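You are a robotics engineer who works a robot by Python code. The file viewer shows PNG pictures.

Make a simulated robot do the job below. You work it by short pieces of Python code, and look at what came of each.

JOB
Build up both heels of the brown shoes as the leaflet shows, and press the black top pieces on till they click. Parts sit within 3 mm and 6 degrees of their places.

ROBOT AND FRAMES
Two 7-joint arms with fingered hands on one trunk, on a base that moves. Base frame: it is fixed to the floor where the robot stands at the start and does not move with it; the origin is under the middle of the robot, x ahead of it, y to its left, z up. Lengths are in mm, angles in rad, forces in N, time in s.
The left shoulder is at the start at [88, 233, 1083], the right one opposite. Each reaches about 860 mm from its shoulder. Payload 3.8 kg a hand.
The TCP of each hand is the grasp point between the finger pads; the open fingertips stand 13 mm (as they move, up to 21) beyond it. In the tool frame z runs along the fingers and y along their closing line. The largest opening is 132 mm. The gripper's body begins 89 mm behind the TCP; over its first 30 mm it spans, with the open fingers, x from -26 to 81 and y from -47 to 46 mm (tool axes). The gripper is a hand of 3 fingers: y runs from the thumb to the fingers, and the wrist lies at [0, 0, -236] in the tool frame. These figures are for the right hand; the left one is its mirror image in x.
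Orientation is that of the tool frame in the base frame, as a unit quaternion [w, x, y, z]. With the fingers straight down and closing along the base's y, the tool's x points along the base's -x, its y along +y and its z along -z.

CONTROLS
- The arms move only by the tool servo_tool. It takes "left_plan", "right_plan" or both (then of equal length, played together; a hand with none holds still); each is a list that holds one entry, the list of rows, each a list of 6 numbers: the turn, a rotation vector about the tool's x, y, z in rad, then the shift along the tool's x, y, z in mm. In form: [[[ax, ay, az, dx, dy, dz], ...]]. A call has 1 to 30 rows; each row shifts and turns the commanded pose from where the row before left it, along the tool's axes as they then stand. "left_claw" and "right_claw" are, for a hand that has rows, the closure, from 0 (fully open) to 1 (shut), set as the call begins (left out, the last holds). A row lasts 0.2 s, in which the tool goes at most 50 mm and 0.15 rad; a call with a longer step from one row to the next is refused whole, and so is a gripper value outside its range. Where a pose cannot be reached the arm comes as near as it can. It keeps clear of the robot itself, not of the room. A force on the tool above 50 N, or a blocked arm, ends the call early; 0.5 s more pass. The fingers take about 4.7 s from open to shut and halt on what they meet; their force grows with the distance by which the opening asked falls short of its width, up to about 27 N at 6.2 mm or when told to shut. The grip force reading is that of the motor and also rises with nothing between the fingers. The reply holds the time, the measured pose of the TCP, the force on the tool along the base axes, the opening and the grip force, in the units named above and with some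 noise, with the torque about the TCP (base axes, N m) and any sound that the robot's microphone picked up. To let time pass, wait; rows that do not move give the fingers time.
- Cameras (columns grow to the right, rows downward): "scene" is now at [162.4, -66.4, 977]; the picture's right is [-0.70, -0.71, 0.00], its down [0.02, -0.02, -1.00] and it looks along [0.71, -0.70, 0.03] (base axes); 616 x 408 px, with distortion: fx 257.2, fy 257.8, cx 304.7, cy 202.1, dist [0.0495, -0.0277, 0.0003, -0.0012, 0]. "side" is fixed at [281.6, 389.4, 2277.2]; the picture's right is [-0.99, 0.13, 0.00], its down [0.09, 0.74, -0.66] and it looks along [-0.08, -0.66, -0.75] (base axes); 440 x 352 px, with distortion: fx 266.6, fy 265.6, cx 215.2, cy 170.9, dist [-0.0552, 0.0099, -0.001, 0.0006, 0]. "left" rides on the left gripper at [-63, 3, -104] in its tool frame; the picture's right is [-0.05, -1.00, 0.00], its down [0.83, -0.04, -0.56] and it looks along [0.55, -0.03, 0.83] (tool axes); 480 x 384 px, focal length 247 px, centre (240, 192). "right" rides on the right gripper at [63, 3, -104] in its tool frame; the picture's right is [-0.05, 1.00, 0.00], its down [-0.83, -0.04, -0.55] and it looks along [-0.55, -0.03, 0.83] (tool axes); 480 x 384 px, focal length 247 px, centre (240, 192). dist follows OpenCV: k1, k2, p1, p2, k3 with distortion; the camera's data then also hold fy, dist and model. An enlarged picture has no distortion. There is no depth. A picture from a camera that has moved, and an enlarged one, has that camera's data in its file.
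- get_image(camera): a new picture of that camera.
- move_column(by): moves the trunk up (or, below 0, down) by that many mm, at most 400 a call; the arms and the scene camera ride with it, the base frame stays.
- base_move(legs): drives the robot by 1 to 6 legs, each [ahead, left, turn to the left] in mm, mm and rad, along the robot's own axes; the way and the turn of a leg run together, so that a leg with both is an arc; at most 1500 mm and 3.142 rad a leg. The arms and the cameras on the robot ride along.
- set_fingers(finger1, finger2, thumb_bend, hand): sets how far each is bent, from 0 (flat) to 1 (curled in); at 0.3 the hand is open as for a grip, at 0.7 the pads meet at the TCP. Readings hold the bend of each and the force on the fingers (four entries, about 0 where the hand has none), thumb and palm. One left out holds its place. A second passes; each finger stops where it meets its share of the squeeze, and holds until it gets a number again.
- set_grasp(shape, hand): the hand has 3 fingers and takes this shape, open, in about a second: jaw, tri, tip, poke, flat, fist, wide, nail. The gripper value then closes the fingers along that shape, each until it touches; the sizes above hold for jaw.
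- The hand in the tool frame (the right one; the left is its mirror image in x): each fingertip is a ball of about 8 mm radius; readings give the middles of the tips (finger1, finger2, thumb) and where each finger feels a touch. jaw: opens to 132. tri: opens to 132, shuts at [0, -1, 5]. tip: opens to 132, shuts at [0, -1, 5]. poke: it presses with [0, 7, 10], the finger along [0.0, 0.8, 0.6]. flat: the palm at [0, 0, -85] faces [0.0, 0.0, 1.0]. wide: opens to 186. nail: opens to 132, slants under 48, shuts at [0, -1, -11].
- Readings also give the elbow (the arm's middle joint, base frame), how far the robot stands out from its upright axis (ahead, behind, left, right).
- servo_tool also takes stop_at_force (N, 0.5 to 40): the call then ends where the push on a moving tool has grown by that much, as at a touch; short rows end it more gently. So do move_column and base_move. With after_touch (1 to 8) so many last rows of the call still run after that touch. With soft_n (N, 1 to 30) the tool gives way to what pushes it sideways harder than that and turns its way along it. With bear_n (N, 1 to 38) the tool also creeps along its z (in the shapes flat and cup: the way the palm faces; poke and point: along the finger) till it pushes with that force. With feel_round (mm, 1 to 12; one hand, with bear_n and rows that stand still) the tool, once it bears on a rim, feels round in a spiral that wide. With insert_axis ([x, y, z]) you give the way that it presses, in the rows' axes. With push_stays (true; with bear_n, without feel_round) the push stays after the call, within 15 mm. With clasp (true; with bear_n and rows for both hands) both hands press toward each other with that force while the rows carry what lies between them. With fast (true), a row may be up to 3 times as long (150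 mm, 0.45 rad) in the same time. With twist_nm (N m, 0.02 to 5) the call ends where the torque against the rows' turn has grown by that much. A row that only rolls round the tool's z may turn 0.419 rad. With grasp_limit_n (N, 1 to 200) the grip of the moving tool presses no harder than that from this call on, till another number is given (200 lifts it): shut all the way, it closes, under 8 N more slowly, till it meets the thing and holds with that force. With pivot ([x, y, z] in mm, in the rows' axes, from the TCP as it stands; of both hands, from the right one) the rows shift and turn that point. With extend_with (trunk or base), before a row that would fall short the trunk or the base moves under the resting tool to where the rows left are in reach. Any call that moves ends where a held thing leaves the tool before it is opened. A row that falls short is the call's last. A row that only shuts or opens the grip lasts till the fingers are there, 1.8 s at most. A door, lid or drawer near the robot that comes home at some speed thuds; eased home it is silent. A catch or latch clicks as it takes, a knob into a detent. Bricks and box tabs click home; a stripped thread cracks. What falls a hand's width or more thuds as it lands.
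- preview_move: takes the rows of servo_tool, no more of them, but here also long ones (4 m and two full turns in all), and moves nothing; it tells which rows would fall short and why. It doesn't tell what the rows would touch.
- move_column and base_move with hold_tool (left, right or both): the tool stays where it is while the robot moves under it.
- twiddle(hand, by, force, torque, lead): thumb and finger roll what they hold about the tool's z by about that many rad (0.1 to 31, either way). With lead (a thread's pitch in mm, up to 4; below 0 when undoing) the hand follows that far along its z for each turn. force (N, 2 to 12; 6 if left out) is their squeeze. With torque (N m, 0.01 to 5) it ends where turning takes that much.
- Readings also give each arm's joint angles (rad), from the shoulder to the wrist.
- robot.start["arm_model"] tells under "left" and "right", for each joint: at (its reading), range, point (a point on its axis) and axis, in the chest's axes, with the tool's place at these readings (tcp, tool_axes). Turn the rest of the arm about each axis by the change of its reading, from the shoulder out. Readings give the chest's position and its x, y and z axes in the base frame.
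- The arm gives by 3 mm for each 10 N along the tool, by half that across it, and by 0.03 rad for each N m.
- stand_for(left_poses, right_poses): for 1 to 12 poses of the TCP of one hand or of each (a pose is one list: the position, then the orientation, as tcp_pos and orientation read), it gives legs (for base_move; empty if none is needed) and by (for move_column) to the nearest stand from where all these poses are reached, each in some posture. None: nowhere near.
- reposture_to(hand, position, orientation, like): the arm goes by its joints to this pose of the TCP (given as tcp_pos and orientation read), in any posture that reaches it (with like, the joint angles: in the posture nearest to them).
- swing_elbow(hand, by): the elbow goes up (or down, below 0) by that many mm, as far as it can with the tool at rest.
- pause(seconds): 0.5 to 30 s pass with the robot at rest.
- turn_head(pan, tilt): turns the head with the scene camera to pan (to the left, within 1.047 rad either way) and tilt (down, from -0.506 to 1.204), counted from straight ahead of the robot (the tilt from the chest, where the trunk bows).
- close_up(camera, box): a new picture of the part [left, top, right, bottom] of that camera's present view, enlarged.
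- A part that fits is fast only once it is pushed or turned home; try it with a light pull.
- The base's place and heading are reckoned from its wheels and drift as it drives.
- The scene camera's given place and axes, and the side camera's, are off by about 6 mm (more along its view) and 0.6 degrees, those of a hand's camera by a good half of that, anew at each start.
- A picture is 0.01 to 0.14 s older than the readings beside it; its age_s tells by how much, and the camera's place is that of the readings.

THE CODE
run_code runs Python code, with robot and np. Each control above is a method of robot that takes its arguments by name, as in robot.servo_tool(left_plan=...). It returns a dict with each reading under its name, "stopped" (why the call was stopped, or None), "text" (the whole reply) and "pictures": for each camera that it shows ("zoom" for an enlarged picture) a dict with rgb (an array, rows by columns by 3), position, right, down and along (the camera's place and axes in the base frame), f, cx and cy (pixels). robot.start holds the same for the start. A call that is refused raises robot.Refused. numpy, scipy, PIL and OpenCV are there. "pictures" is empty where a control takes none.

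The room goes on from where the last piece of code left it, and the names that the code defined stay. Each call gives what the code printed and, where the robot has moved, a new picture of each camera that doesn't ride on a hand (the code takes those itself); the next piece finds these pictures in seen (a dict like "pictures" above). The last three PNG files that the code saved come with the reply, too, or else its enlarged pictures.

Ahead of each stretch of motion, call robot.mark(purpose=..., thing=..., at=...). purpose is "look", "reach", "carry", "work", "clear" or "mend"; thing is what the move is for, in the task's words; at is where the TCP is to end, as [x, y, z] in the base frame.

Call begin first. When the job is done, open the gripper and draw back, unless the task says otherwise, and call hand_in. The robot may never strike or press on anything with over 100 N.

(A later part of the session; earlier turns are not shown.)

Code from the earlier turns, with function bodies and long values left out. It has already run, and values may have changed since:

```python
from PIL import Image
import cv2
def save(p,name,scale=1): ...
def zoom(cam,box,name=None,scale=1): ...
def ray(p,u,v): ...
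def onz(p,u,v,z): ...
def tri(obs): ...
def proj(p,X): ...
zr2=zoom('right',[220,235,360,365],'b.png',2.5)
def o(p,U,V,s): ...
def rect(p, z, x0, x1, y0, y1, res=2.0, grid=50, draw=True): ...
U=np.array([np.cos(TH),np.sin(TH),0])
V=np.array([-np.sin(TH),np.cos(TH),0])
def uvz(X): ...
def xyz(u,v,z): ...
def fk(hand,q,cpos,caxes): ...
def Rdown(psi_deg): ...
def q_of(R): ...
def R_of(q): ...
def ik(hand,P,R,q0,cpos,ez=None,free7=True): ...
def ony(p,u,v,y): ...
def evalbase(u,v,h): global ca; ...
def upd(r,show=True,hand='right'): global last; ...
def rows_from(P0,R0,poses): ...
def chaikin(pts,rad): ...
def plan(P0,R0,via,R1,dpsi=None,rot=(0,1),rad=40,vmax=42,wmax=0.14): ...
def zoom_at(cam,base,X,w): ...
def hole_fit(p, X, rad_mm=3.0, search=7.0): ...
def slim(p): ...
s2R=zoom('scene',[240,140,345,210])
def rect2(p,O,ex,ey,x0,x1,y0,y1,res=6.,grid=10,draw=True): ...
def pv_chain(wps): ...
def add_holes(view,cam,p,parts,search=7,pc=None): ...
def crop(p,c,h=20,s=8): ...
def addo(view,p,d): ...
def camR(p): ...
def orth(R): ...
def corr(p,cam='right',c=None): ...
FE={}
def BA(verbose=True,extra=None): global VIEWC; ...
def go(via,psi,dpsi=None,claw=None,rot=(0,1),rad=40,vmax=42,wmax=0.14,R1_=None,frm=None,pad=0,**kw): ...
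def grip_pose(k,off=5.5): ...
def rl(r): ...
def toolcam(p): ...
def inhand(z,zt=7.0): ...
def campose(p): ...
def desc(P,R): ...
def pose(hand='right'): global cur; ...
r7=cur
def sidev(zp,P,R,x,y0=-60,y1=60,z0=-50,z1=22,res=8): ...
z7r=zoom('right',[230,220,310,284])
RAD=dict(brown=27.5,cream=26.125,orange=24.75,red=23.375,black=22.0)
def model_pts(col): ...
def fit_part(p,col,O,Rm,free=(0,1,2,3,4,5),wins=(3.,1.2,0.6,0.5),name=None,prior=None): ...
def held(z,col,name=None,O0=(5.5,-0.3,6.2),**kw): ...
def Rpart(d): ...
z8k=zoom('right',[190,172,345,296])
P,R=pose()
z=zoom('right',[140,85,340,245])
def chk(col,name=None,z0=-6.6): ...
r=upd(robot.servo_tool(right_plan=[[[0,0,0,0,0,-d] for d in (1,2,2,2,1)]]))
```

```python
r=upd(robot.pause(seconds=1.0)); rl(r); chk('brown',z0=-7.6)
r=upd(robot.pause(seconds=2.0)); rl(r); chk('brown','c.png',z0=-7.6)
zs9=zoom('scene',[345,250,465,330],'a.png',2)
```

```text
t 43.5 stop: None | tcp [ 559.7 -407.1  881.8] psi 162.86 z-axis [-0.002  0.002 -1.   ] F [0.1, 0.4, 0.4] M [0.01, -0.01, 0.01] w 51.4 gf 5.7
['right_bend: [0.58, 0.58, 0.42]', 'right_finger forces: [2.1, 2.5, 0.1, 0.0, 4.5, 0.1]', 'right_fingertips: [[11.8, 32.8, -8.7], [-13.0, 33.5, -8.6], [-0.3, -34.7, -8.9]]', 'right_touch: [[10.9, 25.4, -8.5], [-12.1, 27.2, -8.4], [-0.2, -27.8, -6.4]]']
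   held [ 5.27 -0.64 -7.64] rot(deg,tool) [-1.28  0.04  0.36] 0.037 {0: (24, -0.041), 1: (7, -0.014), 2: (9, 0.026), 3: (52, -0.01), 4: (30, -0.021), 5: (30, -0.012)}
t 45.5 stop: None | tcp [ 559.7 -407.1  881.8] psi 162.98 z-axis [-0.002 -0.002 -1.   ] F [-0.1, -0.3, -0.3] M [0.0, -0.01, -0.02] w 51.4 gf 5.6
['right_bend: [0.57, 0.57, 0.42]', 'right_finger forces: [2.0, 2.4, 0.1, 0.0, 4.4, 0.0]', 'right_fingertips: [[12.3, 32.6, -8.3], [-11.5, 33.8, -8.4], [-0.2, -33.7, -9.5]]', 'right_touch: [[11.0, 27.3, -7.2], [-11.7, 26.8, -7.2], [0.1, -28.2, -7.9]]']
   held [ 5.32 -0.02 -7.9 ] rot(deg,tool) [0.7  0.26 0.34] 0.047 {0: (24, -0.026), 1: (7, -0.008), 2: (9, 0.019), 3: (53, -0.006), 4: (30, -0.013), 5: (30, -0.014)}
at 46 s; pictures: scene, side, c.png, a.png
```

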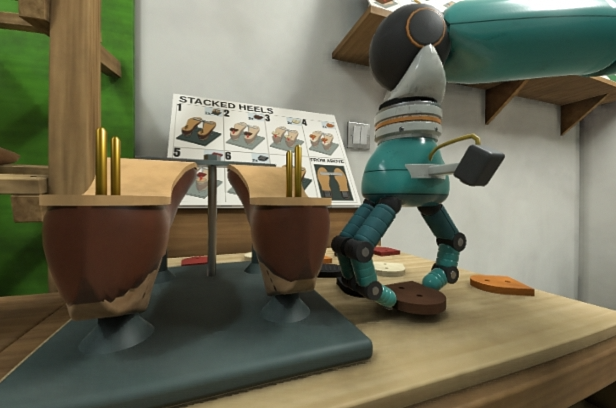

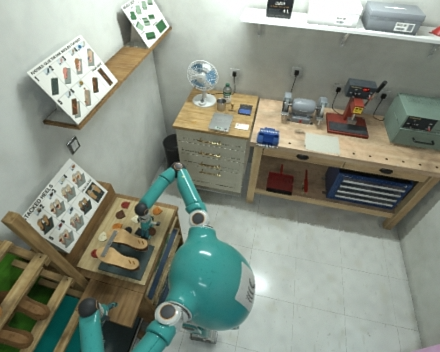

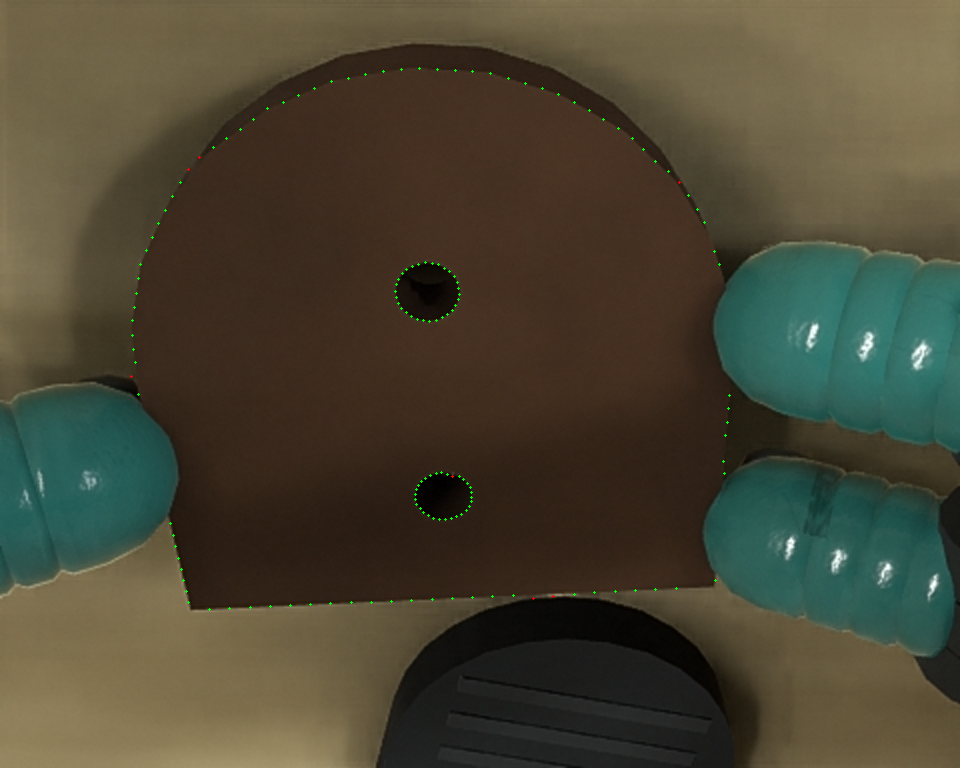

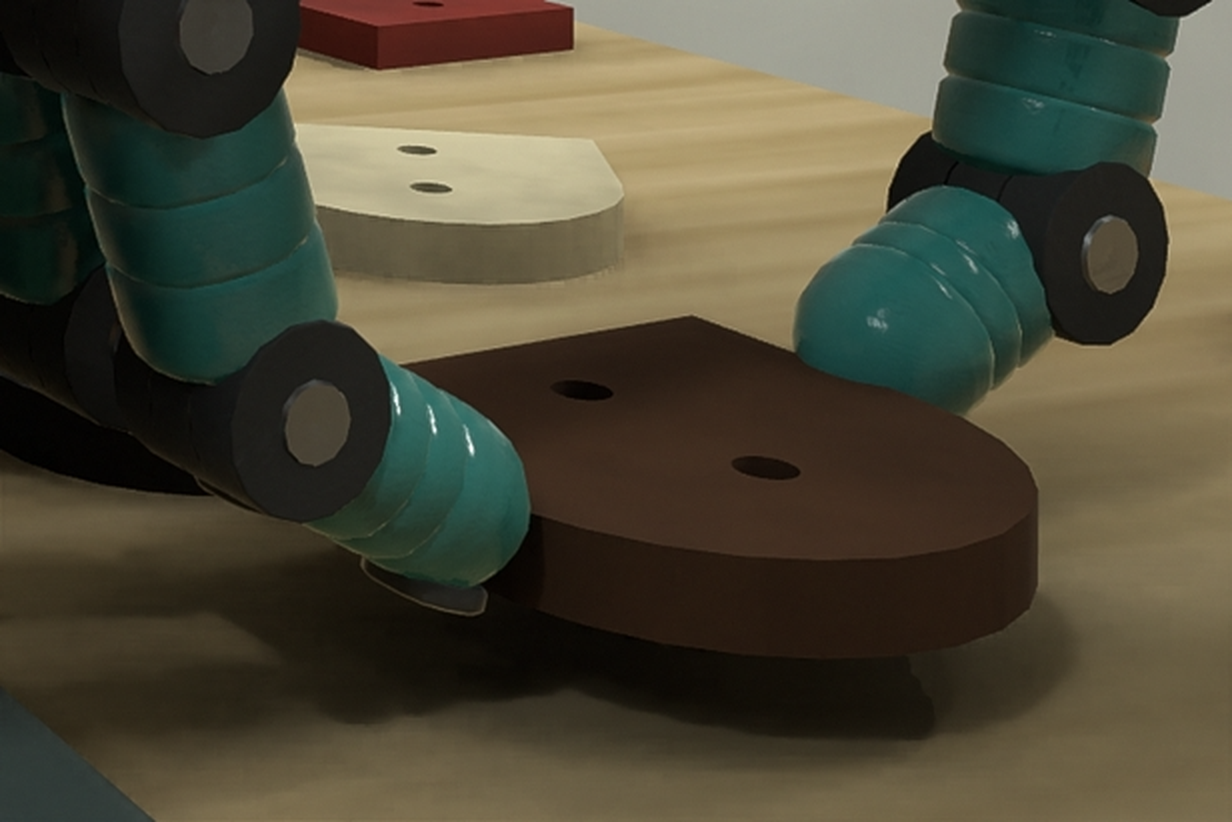

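```python
def heel(s):
    f_,r_=FE['peg%s_f'%s],FE['peg%s_r'%s]; d=f_-r_; return (f_+r_)/2,np.degrees(np.arctan2(d[1],d[0]))
def place_pose(s,O,Rm,gap):
    H,a=heel(s); yaw=np.degrees(np.arctan2(-Rm[1,0],-Rm[0,0]))
    psi=a+180+yaw; B=O-8*Rm[:,2]; B[0]-=0.06
    return H+[0,0,gap]-Rdown(psi)@B,psi
O,Rm=chk('brown',z0=-7.8)
T,psi=place_pose('R',O,Rm,6); print(T,psi)
robot.mark(purpose='carry',thing='first brown heel lift',at=[float(T[0]),float(T[1]),980])
P,R=pose()
r=go([[P[0],P[1],1040],[T[0],T[1],1040],T],psi,rad=30,vmax=28); rl(r)
def report(s,col,z0=-7.8):
    O,Rm=chk(col,'c.png',z0=z0); P,R=pose(); B=P+R@(O-8*Rm[:,2]); H,a=heel(s); Rw=R@Rm
    print('   tool',desc(P,R)); print('   underside-peg tops (u,v,z)',uvz(B-H).round(2),'yaw err %.2f'%(np.degrees(np.arctan2(Rw[1,0],Rw[0,0]))-a))
    sc=robot.get_image(camera='scene')['pictures']['scene']; zz=zoom_at('scene',corr(sc,'scene'),H+[0,0,2],150 if s=='L' else 115); c=corr(zz,'scene')
    im=cv2.resize(np.clip(255*(zz['rgb']/255.)**0.6,0,255).astype(np.uint8),None,fx=2,fy=2,interpolation=cv2.INTER_CUBIC)
    for sg,k in ((1,'f'),(-1,'r')):
        for X,cl in ((B+sg*11*Rw[:,0],(0,255,0)),(FE['peg%s_%s'%(s,k)],(255,0,0))):
            q=proj(c,X)*2; cv2.drawMarker(im,(int(q[0]),int(q[1])),cl,cv2.MARKER_CROSS,7,1)
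    Image.fromarray(im).save('a.png'); return O,Rm,zz
O,Rm,zz=report('R','brown')
```

```text
held [ 5.32 -0.01 -7.91] rot(deg,tool) [0.71 0.27 0.34] 0.047 {0: (24, -0.022), 1: (7, 0.002), 2: (9, 0.02), 3: (53, 0.0), 4: (30, -0.017), 5: (30, -0.015)}
[ 588.373 -288.204 1020.067] 159.31158233748147
t 48.4 stop: None | tcp [ 589.2 -287.7 1021.7] psi 159.38 z-axis [-0.001  0.004 -1.   ] F [-0.3, 1.4, -1.2] M [-0.03, -0.03, -0.01] w 51.4 gf 6.0
    ["right joints allow a turn about the tool's z of: [3.316, -3.142]"]
    rows 12 err [0.455 0.403 0.992] [0.23 0.04 0.1 ] q [2.346, 1.107, -1.244, 2.084, 2.08, -1.651, -0.031]
['right_bend: [0.57, 0.57, 0.42]', 'right_finger forces: [2.1, 2.4, 0.1, 0.0, 4.5, 0.1]', 'right_fingertips: [[12.3, 32.6, -8.3], [-11.5, 33.8, -8.4], [-0.2, -33.7, -9.5]]', 'right_touch: [[10.6, 26.6, -6.9], [-11.8, 27.2, -6.8], [-0.2, -27.6, -8.3]]']
   held [ 5.33 -0.   -7.92] rot(deg,tool) [0.89 0.31 0.36] 0.042 {0: (24, -0.015), 1: (7, 0.007), 2: (9, 0.042), 3: (53, 0.002), 4: (30, -0.006), 5: (30, -0.026)}
   tool [ 588.83 -287.8  1021.06] psi 159.41 z [-0.7  4. ]
   underside-peg tops (u,v,z) [0.21 0.52 7.01] yaw err 0.08
at 48 s; pictures: scene, side, c.png, a.png
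```

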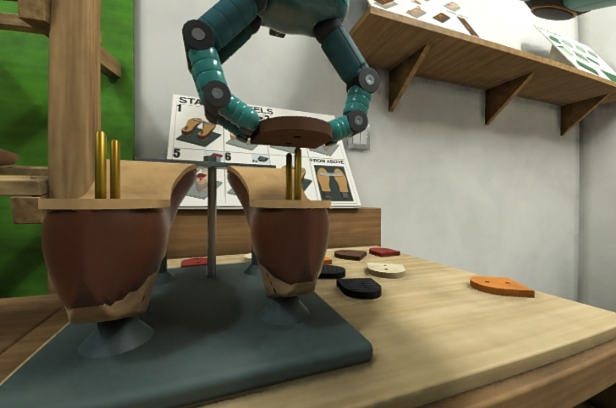

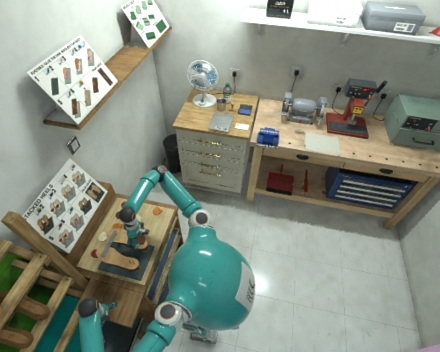

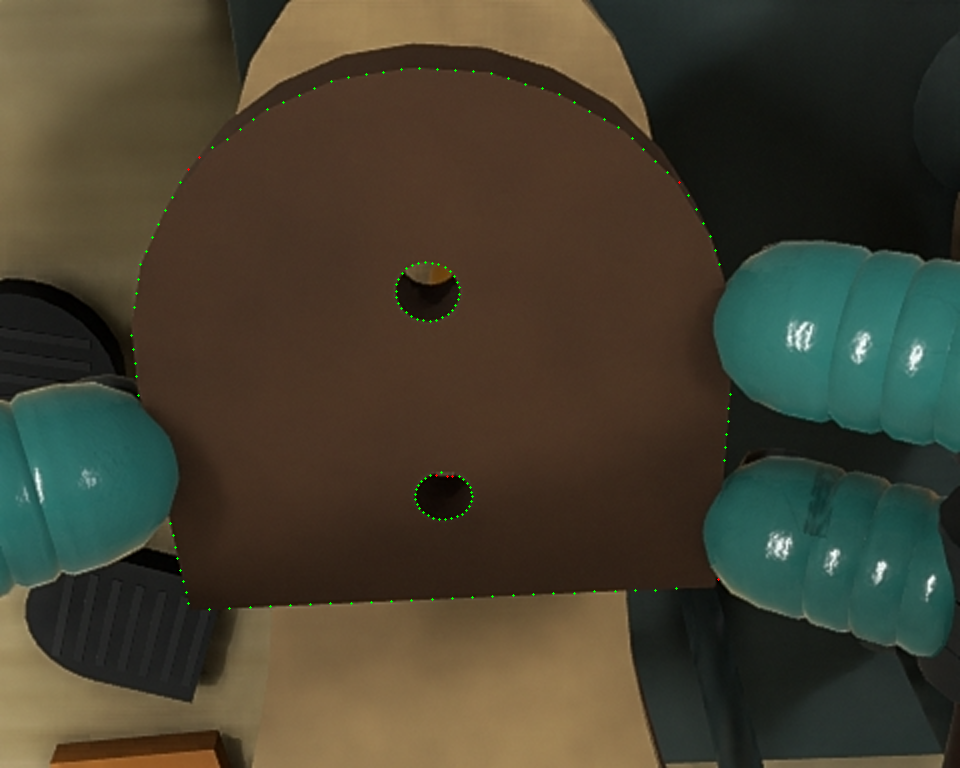

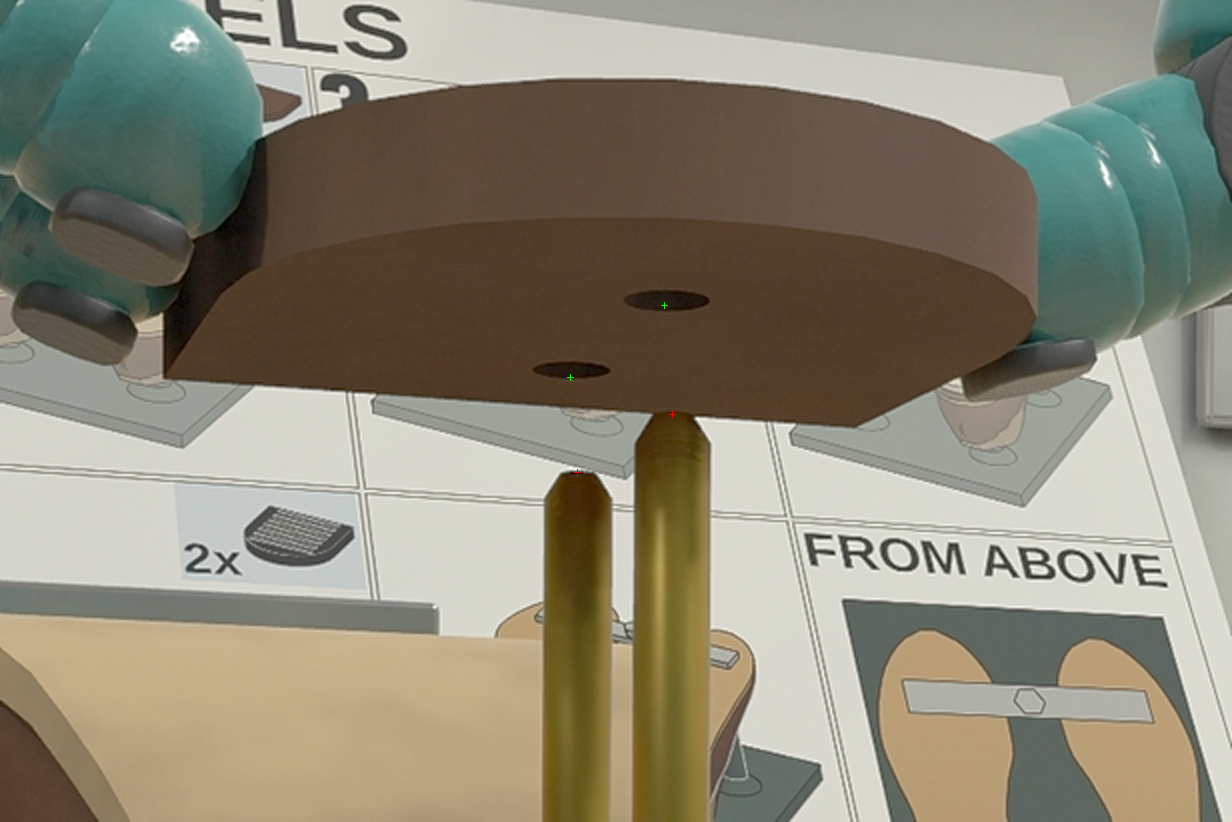

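```python
cz=corr(s2R,'scene'); o_,d_=ray(cz,340,342.5); Xr=FE['pegR_r']-22*U; t_=np.linalg.norm((Xr-o_)[:2])/np.linalg.norm(d_[:2]); print('seat z',(o_+d_*t_)[2])
SEAT=float((o_+d_*t_)[2])
def wrows(deltas,R,rots=None):
    return [[*( [0,0,0] if rots is None or i>=len(rots) else map(float,R.T@rots[i])),*map(float,R.T@np.array(d,float))] for i,d in enumerate(deltas)]
def insert(s,O,Rm,zend,lim=5.,bias=(0,0)):
    P,R=pose(); B=P+R@(O-8*Rm[:,2]); H,a=heel(s); e=H-B+xyz(bias[0],bias[1],0); Rw=R@Rm
    dy=np.radians(a)-np.arctan2(Rw[1,0],Rw[0,0]); gap=-e[2]; tot=B[2]-zend
    D=[[e[0]/2,e[1]/2,-(gap-1.5)/2]]*2; done=gap-1.5
    while done<min(gap+4,tot)-1e-6:
        st=min(1.8,tot-done); D.append([0,0,-st]); done+=st
    rem=tot-done
    if rem>0.05:
        n=int(np.ceil(rem/4.5))+1; w=np.ones(n); w[-1]=.5
        D+=[[0,0,-rem*x/w.sum()] for x in w]
    r=upd(robot.servo_tool(right_plan=[wrows(D,R,[np.array([0,0,dy/2])]*2 if abs(dy)>0.007 else None)],stop_at_force=lim)); rl(r); return r
r=insert('R',O,Rm,SEAT+3.0)
def view(s,name='a.png',dz=-18):
    H,a=heel(s); sc=robot.get_image(camera='scene')['pictures']['scene']; zz=zoom_at('scene',corr(sc,'scene'),H+[0,0,dz],180 if s=='L' else 140)
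    Image.fromarray(cv2.resize(np.clip(255*(zz['rgb']/255.)**0.7,0,255).astype(np.uint8),None,fx=1.6,fy=1.6,interpolation=cv2.INTER_CUBIC)).save(name); return zz
def where(s,col,z0=-7.8,name=None):
    O,Rm=chk(col,name,z0=z0); P,R=pose(); B=P+R@(O-8*Rm[:,2]); H,a=heel(s); print('   underside: off (u,v)',uvz(B-H)[:2].round(2),'over seat %.2f'%(B[2]-SEAT),'| tool',desc(P,R)); return O,Rm
where('R','brown'); view('R')
```

```text
seat z 977.2654082187978
t 51.7 stop: None | tcp [ 589.3 -288.   979. ] psi 159.49 z-axis [-0.001  0.004 -1.   ] F [0.3, 0.1, 0.0] M [0.01, 0.01, -0.03] w 51.4 gf 5.8
    ["right joints allow a turn about the tool's z of: [3.316, -3.142]"]
['right_bend: [0.57, 0.57, 0.42]', 'right_finger forces: [2.0, 2.6, 0.1, 0.1, 4.6, 0.0]', 'right_fingertips: [[12.3, 32.6, -8.3], [-11.5, 33.8, -8.4], [-0.2, -33.7, -9.5]]', 'right_touch: [[11.2, 27.6, -7.4], [-11.0, 27.7, -7.3], [0.5, -27.4, -7.6]]']
   held [ 5.3  -0.03 -7.79] rot(deg,tool) [0.92 0.16 0.32] 0.04 {0: (21, -0.002), 1: (8, 0.062), 2: (9, 0.014), 3: (52, -0.018), 4: (21, -0.007), 5: (21, -0.023)}
   underside: off (u,v) [0.27 0.05] over seat 1.88 | tool [ 588.69 -288.2   979.35] psi 159.56 z [-0.8  4.4]
at 52 s; pictures: scene, side, a.png
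```

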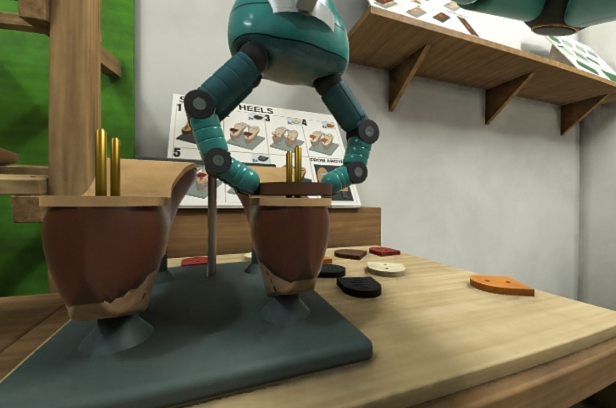

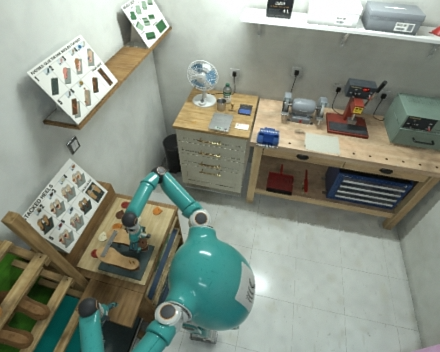

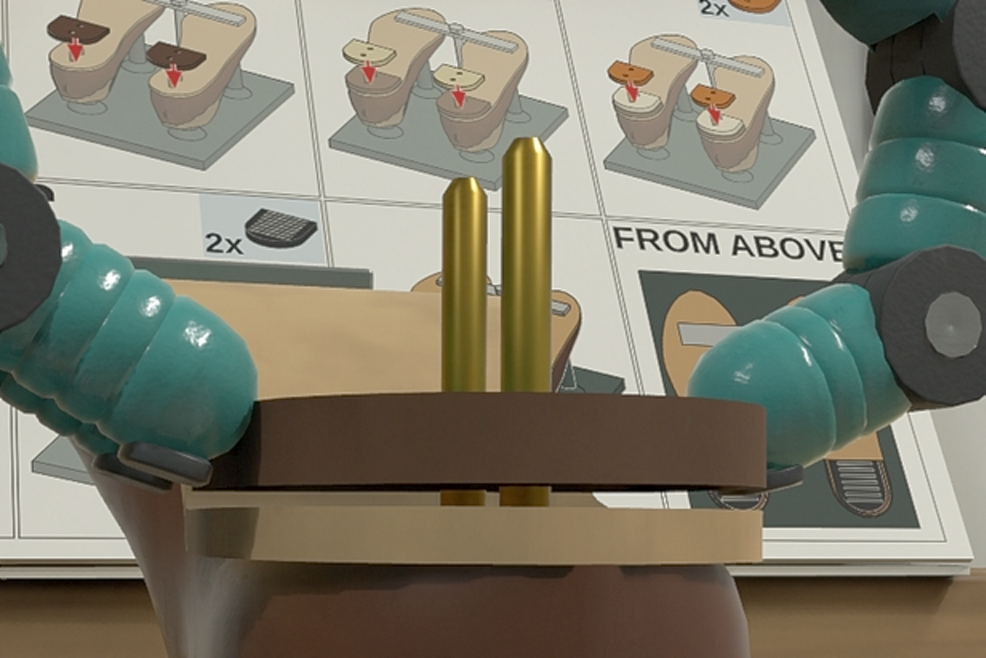

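```python
def release(col,s,ztop=1036,extra=7):
    P,R=pose(); robot.mark(purpose='clear',thing=col+(' top piece' if col=='black' else ' heel lift'),at=[float(P[0]),float(P[1]),ztop])
    h=ztop-P[2]; D=[[0,0,0],[0,0,1.5]]; w=np.array([.12,.28,.38,.22]) if h>35 else np.array([.25,.45,.3]); D+=[[0,0,(h-1.5)*x] for x in w]
    r=upd(robot.servo_tool(right_plan=[wrows(D,R)],right_claw=float(1-(2*RAD[col]+extra)/132))); rl(r)
release('brown','R'); view('R')
RAD.update(cream=26.17,orange=24.8,red=23.42,black=22.05)
im=rect2(corr(r7),np.array([0,0,1012.]),U,V,680,900,-130,110,4,10); Image.fromarray(im).save('b.png')
im=rect2(corr(zr2),np.array([0,0,1012.]),U,V,680,900,-130,110,4,10); Image.fromarray(im).save('c.png')
```

```text
t 54.2 stop: None | tcp [ 590.3 -288.3 1037.3] psi 159.49 z-axis [-0.001  0.004 -1.   ] F [0.3, 0.0, 0.8] M [0.0, 0.0, 0.0] w 62.2 gf 0.1
    ["right joints allow a turn about the tool's z of: [3.316, -3.142]"]
['right_bend: [0.52, 0.52, 0.42]', 'right_finger forces: [0.0, 0.0, 0.1, 0.0, 0.0, 0.0]', 'right_fingertips: [[11.6, 38.8, 0.0], [-11.6, 39.0, -1.2], [0.4, -40.3, -1.8]]']
at 54 s; pictures: scene, side, a.png, b.png, c.png
```

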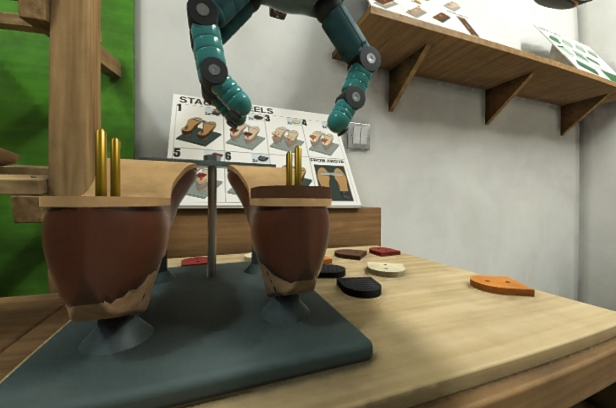

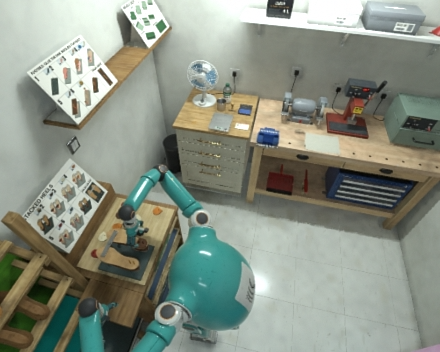

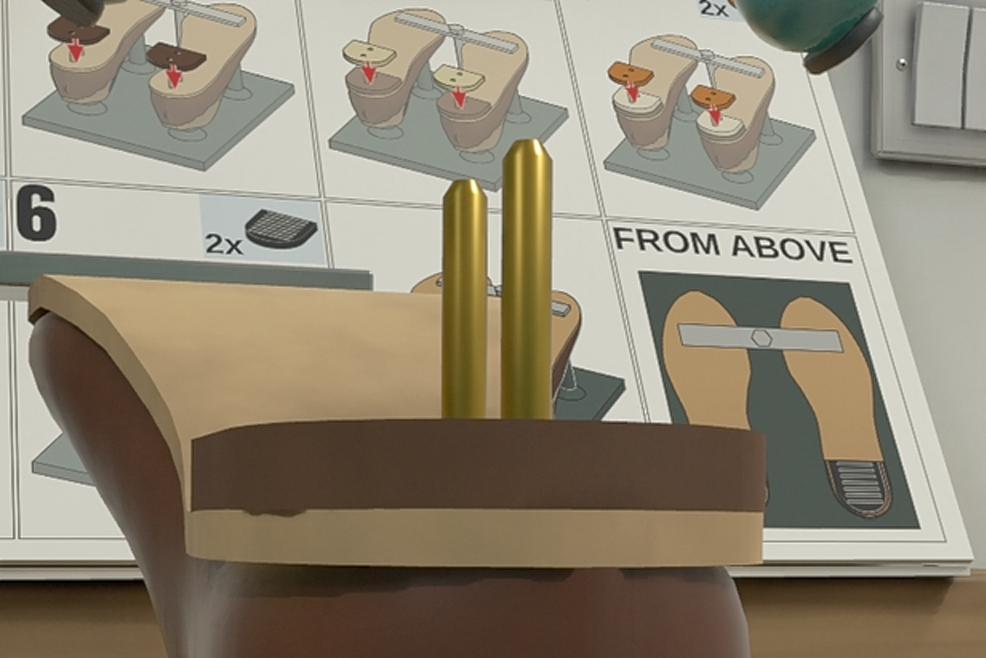

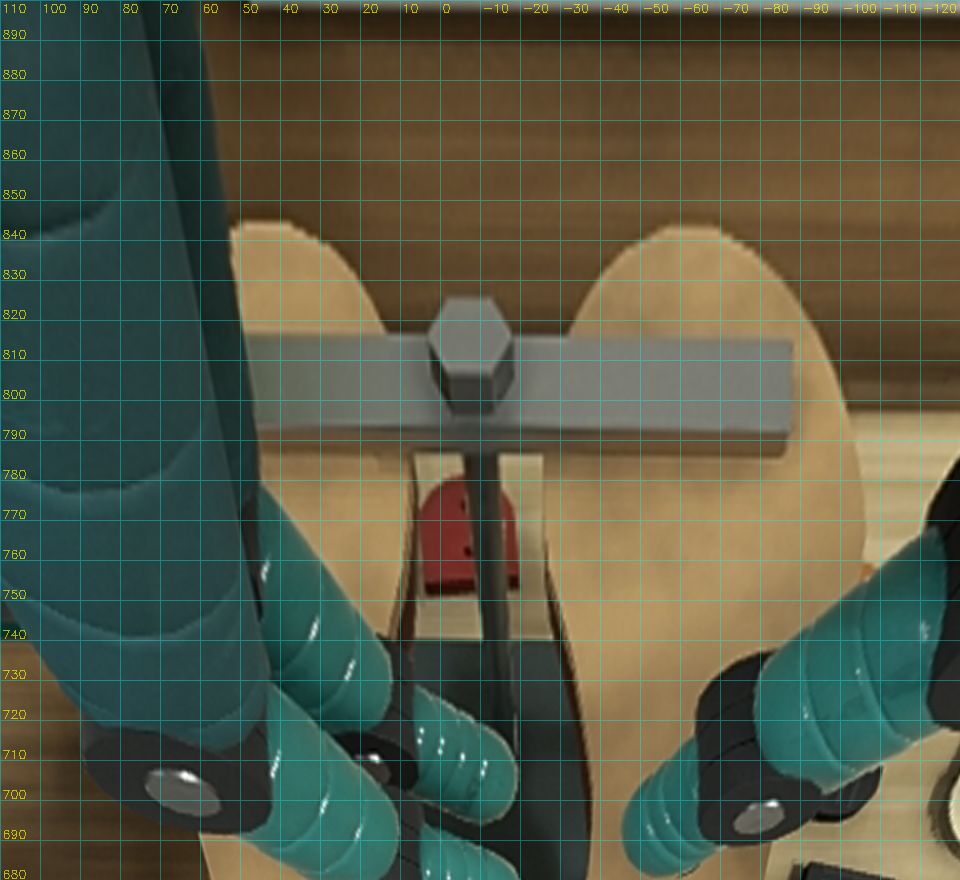

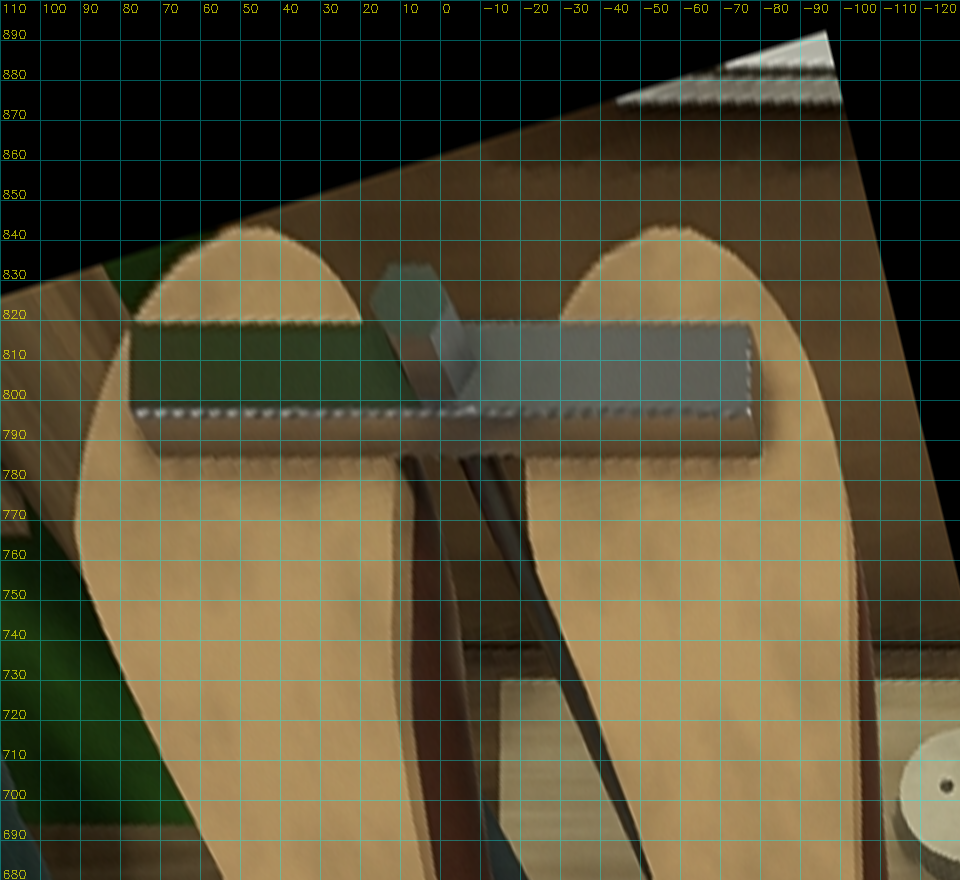

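```python
from scipy.spatial import cKDTree
from matplotlib.path import Path as _P
```

```text
Traceback (most recent call last):
  File "code49", line 2, in <module>
    from matplotlib.path import Path as _P
ModuleNotFoundError: No module named 'matplotlib'
at 54 s; pictures: none, as the robot has not moved
```

```python
from scipy.spatial import cKDTree
outl=np.array([(612,-63),(618,-82),(630,-92),(650,-96),(680,-96),(720,-101),(765,-107),(795,-103),(815,-96),(832,-83),(842,-71),(845,-61),(841,-50),(830,-39),(815,-31),(785,-24),(750,-24),(710,-30),(680,-31),(650,-31),(630,-35),(618,-45)],np.float32)
outl2=outl.copy(); outl2[:,1]=-16-outl2[:,1]
pc=[]
for ol in (outl,outl2):
    for u in np.arange(610,848,3.):
        for v in np.arange(-110,95,3.):
            if cv2.pointPolygonTest(ol,(float(u),float(v)),True)>=-1:
                top=np.interp(u,[680,760],[978,1013]); bot=np.interp(u,[700,780,845],[895,950,985])
                pc+=[(u,v,z) for z in np.linspace(bot,top,int((top-bot)/5)+2)]
pc+=[(u,v,1019) for u in np.arange(785,812,3.) for v in np.arange(-87,72,3.)]+[(u,v,1028) for u in (788,798,808) for v in (-18,-8,2)]
for k in ('pegR_r','pegR_f','pegL_r','pegL_f'): pc+=[uvz(FE[k])-[0,0,d] for d in range(0,37,4)]
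pc+=[(u,v,885) for u in np.arange(600,864,5.) for v in np.arange(-112,98,5.)]
pc+=[(u,v,z) for u in np.arange(883,945,6.) for v in (135,150,170,190) for z in np.arange(860,1500,8.)]
KD=cKDTree(np.array(pc))
HS=[(sx*12,y,z,r_) for sx in (1,-1) for y,z,r_ in ((36,-3,10),(55,-17,10),(59,-35,10),(64,-52,11),(47,-72,11))]+[(0,-37,-3,11),(0,-53,-19,12),(0,-59,-36,12),(0,-65,-52,13),(0,-48,-72,13)]
HS+=[(0,y,z,28) for y,z in ((22,-108),(0,-108),(-22,-108),(12,-130),(-12,-130))]+[(0,0,-165,36),(0,0,-200,36),(0,0,-236,42),(68,3,-120,21),(72,3,-135,15),(45,3,-120,9),(-34,0,-112,15),(-34,0,-132,15)]
HS=np.array(HS,float)
def clear(poses,P0=None):
    best=(1e9,)
    for i in range(len(poses)):
        for s in ((.33,.66,1) if i else (1,)):
            P=poses[i-1][0]*(1-s)+poses[i][0]*s if i else poses[0][0]; R=orth(poses[i-1][1]*(1-s)+poses[i][1]*s) if i else poses[0][1]
            X=P+HS[:,:3]@R.T; Q=np.stack([X@U,X@V,X[:,2]],1)
            d=KD.query(Q)[0]-HS[:,3]; dl=np.where(Q[:,2]>965,(992+.545*(Q[:,2]-965)-Q[:,0])*.878,992-Q[:,0])-HS[:,3]
            for nm,dd in (('shoes',d),('leaflet',dl)):
                j=np.argmin(dd)
                if dd[j]<best[0]: best=(round(dd[j],1),nm,'row',i,'sphere',HS[j,:3],'tcp',uvz(P).round())
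    return best
cr=corr(z7r); Image.fromarray(rect2(cr,np.array([0,0,880.4]),U,V,860,960,-40,60,7,10)).save('b.png')
for nm,c,a in (('blackA',(618,-415),-33),('blackB',(690,-433),48)):
    O_,Rm_,e,info=fit_part(corr(z8k),'black',[*c,880.4],Rpart(a),free=(0,1,5),wins=(2.,1.2,1.),name='c.png'); print(nm,O_,np.degrees(np.arctan2(Rm_[1,0],Rm_[0,0])),e,info)
    FE[nm+'_F']=O_+11*Rm_[:,0]; FE[nm+'_R']=O_-11*Rm_[:,0]
for k in ('brownB','creamA','creamB','orangeA','orangeB','redA'):
    G,psi=grip_pose(k); print(k,uvz(G),round(psi,1),clear([(np.array([G[0],G[1],z]),Rdown(psi)) for z in np.linspace(1040,872,18)]))
```

```text
blackA [ 618.852 -414.156  880.4  ] -32.20614280709595 0.111 {0: (24, 0.179), 1: (18, 0.132), 2: (5, 0.726), 3: (50, 0.047)}
blackB [ 690.557 -433.708  880.4  ] 48.04883813997444 0.099 {0: (24, 0.033), 1: (18, 0.04), 2: (18, 0.59), 3: (60, 0.117)}
brownB [ 887.398 -260.136  880.391] 23.4 (np.float64(35.2), 'leaflet', 'row', 13, 'sphere', array([ 12.,  64., -52.]), 'tcp', array([ 887., -260.,  915.]))
creamA [ 785.089 -252.295  880.393] 126.9 (np.float64(77.0), 'shoes', 'row', 17, 'sphere', array([ 12.,  59., -35.]), 'tcp', array([ 785., -252.,  872.]))
creamB [918.313 -97.716 880.391] 48.9 (np.float64(-1.7), 'leaflet', 'row', 13, 'sphere', array([ 12.,  64., -52.]), 'tcp', array([918., -98., 915.]))
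orangeA [ 678.005 -338.743  880.391] 39.5 (np.float64(157.7), 'shoes', 'row', 17, 'sphere', array([  68.,    3., -120.]), 'tcp', array([ 678., -339.,  872.]))
orangeB [ 866.878 -171.81   880.395] -16.9 (np.float64(-2.2), 'shoes', 'row', 17, 'sphere', array([  0., -53., -19.]), 'tcp', array([ 867., -172.,  872.]))
redA [ 888.836 -330.532  880.394] -16.3 (np.float64(22.8), 'leaflet', 'row', 17, 'sphere', array([  68.,    3., -120.]), 'tcp', array([ 889., -331.,  872.]))
at 54 s; pictures: b.png, c.png
```

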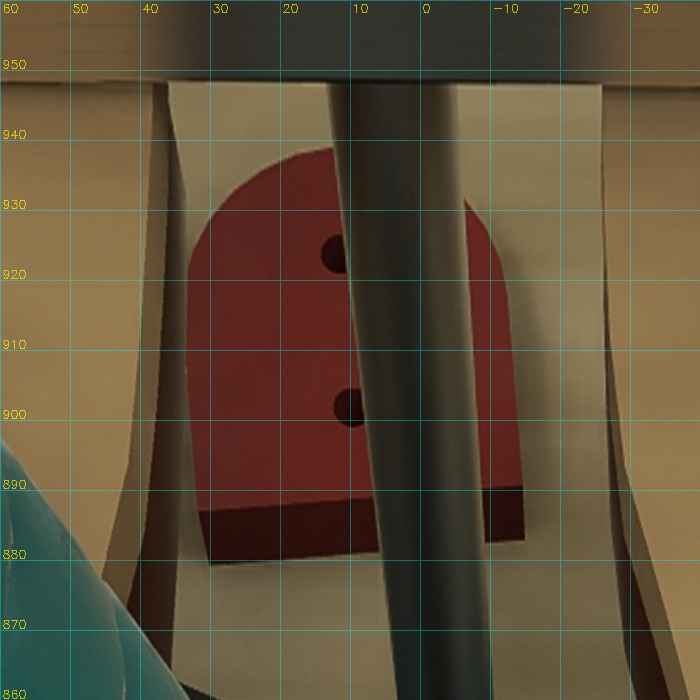

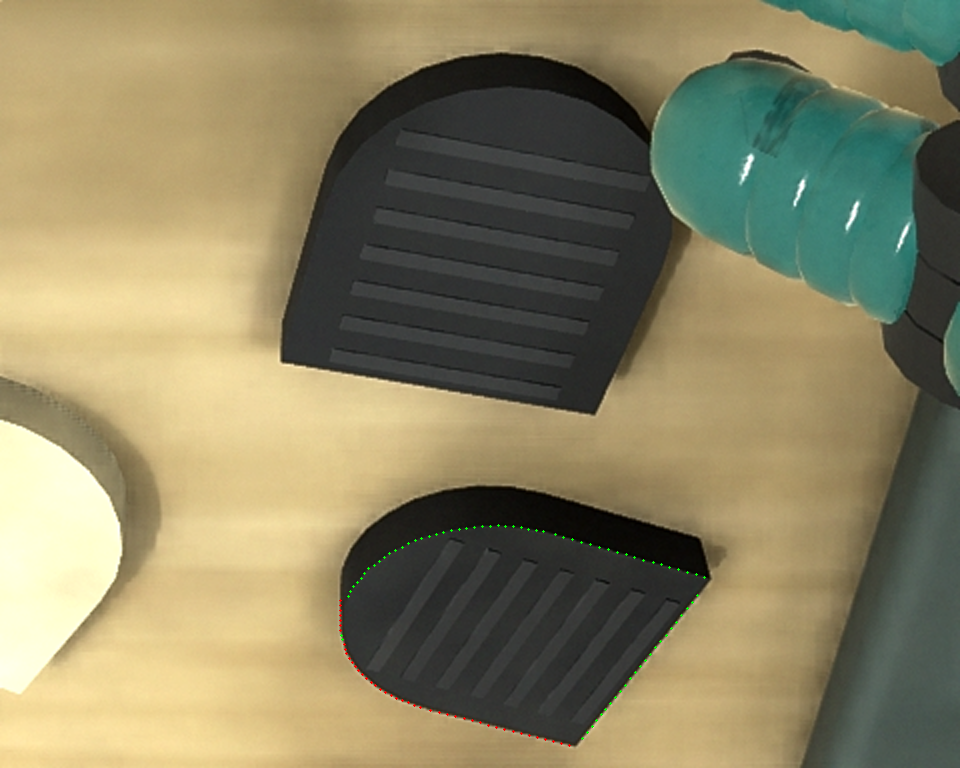

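```python
FE['redB_f']=xyz(901.8,9.6,880.4); FE['redB_r']=xyz(923.7,11.3,880.4); RAD['black']=22.35
def approach(k,col,via,name,open_mm,dpsi,zh=893,rot=(0.03,0.85),rad=70,dry=False,off=5.5):
    G,psi=grip_pose(k,off); P0,R0=pose()
    vv=via+[[G[0],G[1],zh+25],[G[0],G[1],zh]]
    ps_=plan(P0,R0,vv,Rdown(psi),dpsi,rot,rad,36,0.14); print(len(ps_),'clearance',clear([(P0,R0)]+ps_))
    pv=robot.preview_move(right_plan=[rows_from(P0,R0,ps_)])['text'].split('\n')[0]; print(pv)
    if dry or not pv.startswith('every'): return
    robot.mark(purpose='reach',thing=name,at=[float(G[0]),float(G[1]),875])
    r=go(vv,psi,dpsi=dpsi,claw=1-open_mm/132,rot=rot,rad=rad,vmax=36); rl(r)
    return locate(k,col,off)
def locate(k,col,off=5.5):
    P,R=pose(); M=(FE[k+'_f']+FE[k+'_r'])/2; d=FE[k+'_f']-FE[k+'_r']; a=np.degrees(np.arctan2(d[1],d[0]))
    z=zoom_at('right',corr(cur),M-d*0.15,190); save(cur,'b.png',2)
    O,Rm,e,info=fit_part(corr(z),col,M,Rpart(a),free=(0,1,2,5),name='c.png')
    print('   part moved',(O-M).round(2),'yaw %.2f'%(np.degrees(np.arctan2(Rm[1,0],Rm[0,0]))-a),e,info,'| in tool',(R.T@(O-P)).round(2))
    return O,Rm
G,psi=grip_pose('brownB')
Ow,Rw=approach('brownB','brown',[xyz(770,-240,1040)],'second brown heel lift',56,-136)
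```

```text
20 clearance (np.float64(19.1), 'shoes', 'row', 2, 'sphere', array([12., 36., -3.]), 'tcp', array([ 671.,  -93., 1038.]))
every row is in reach
t 58.7 stop: None | tcp [ 740.  -554.   894.3] psi 23.18 z-axis [-0.002 -0.002 -1.   ] F [-0.5, 0.0, -0.7] M [0.02, -0.02, -0.01] w 56.3 gf 0.0
    ["right joints allow a turn about the tool's z of: [1.571, -4.363]"]
    rows 20 err [-2.054  1.269  1.394] [-0.13  0.14 -0.25] q [2.145, 1.185, -1.655, 1.326, 1.868, -1.454, 1.368]
['right_bend: [0.55, 0.55, 0.42]', 'right_finger forces: [0.0, 0.1, 0.0, 0.0, 0.0, 0.0]', 'right_fingertips: [[12.1, 36.4, -5.8], [-11.7, 36.2, -5.1], [0.2, -37.2, -6.7]]']
   part moved [-0.51  0.73  0.49] yaw -0.23 0.035 {0: (24, -0.165), 1: (17, 0.006), 2: (18, 0.026), 3: (56, 0.01), 4: (30, -0.005), 5: (30, -0.01)} | in tool [ 6.74  0.46 13.49]
at 59 s; pictures: scene, side, b.png, c.png
```

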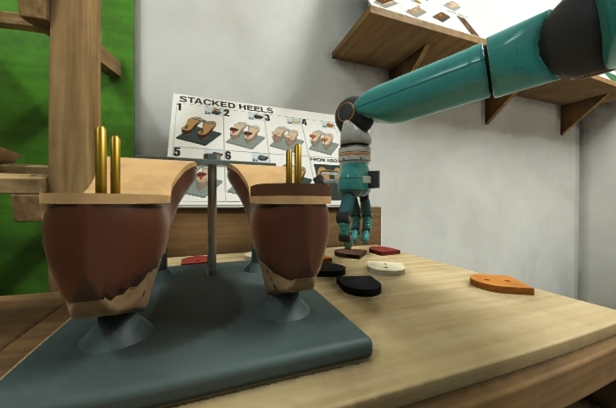

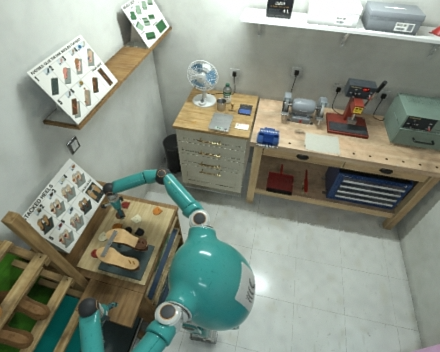

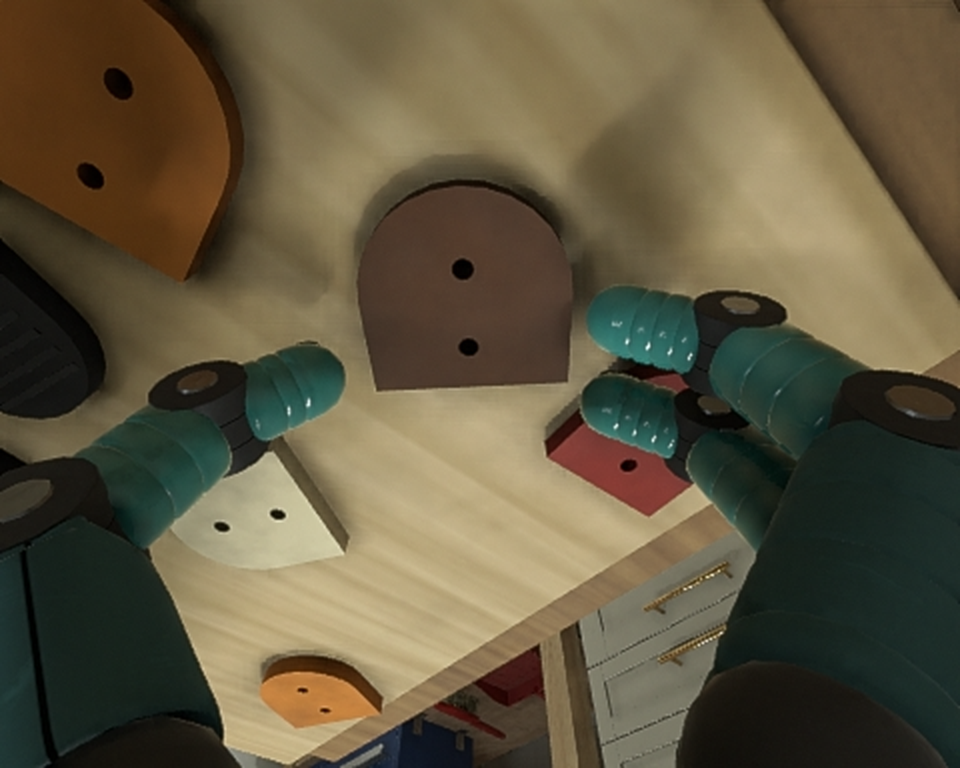

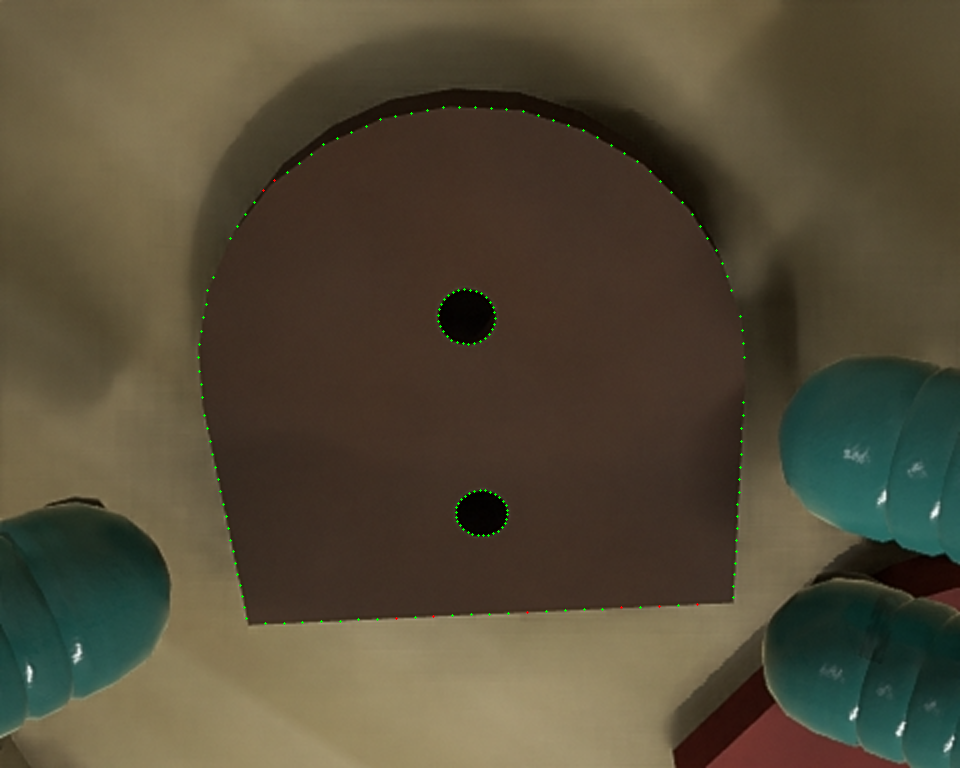

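```python
def lower(Ow,Rw,ztouch,off=5.3,pre=1.6):
    P,R=pose(); t=R.T@(Ow-P); dx=t[0]-off; dy=t[1]+0.3; dz=t[2]-ztouch+pre
    ax=R.T@Rw[:,0]; yaw=np.arctan2(-ax[1],-ax[0]); yaw=yaw if abs(yaw)>0.01 else 0
    a=dz-8
    rows=[[0,0,yaw/2,dx/2,dy/2,a*.3],[0,0,yaw/2,dx/2,dy/2,a*.35],[0,0,0,0,0,a*.35]]+[[0,0,0,0,0,d] for d in (3,2.2,1.5,.8,.5)]
    r=upd(robot.servo_tool(right_plan=[[[float(x) for x in w] for w in rows]],stop_at_force=7)); rl(r); return r
r=lower(Ow,Rw,-4.4); chk('brown','c.png',z0=-5); pose(); save(cur,'b.png',2); zoom('scene',[310,215,420,288],'a.png',1.6)
```

```text
t 60.5 stop: None | tcp [ 741.7 -554.1  875.9] psi 23.18 z-axis [-0.002 -0.    -1.   ] F [0.3, -0.6, 4.2] M [0.05, 0.06, 0.05] w 56.2 gf 0.1
    ["right joints allow a turn about the tool's z of: [1.571, -4.363]"]
['right_bend: [0.55, 0.55, 0.42]', 'right_finger forces: [0.5, 0.9, 0.0, 0.0, 2.7, 0.0]', 'right_fingertips: [[12.1, 36.4, -5.8], [-11.7, 36.2, -5.1], [0.1, -36.8, -6.8]]', 'right_touch: [[11.6, 34.7, 4.2], [-12.1, 33.8, 3.9], [-0.1, -34.5, 3.6]]']
   held [ 5.15 -0.93 -4.77] rot(deg,tool) [ 0.14  0.6  -0.05] 0.033 {0: (24, -0.027), 1: (16, -0.006), 2: (14, 0.021), 3: (57, -0.006), 4: (30, 0.011), 5: (30, -0.006)}
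at 61 s; pictures: scene, side, c.png, b.png, a.png
```

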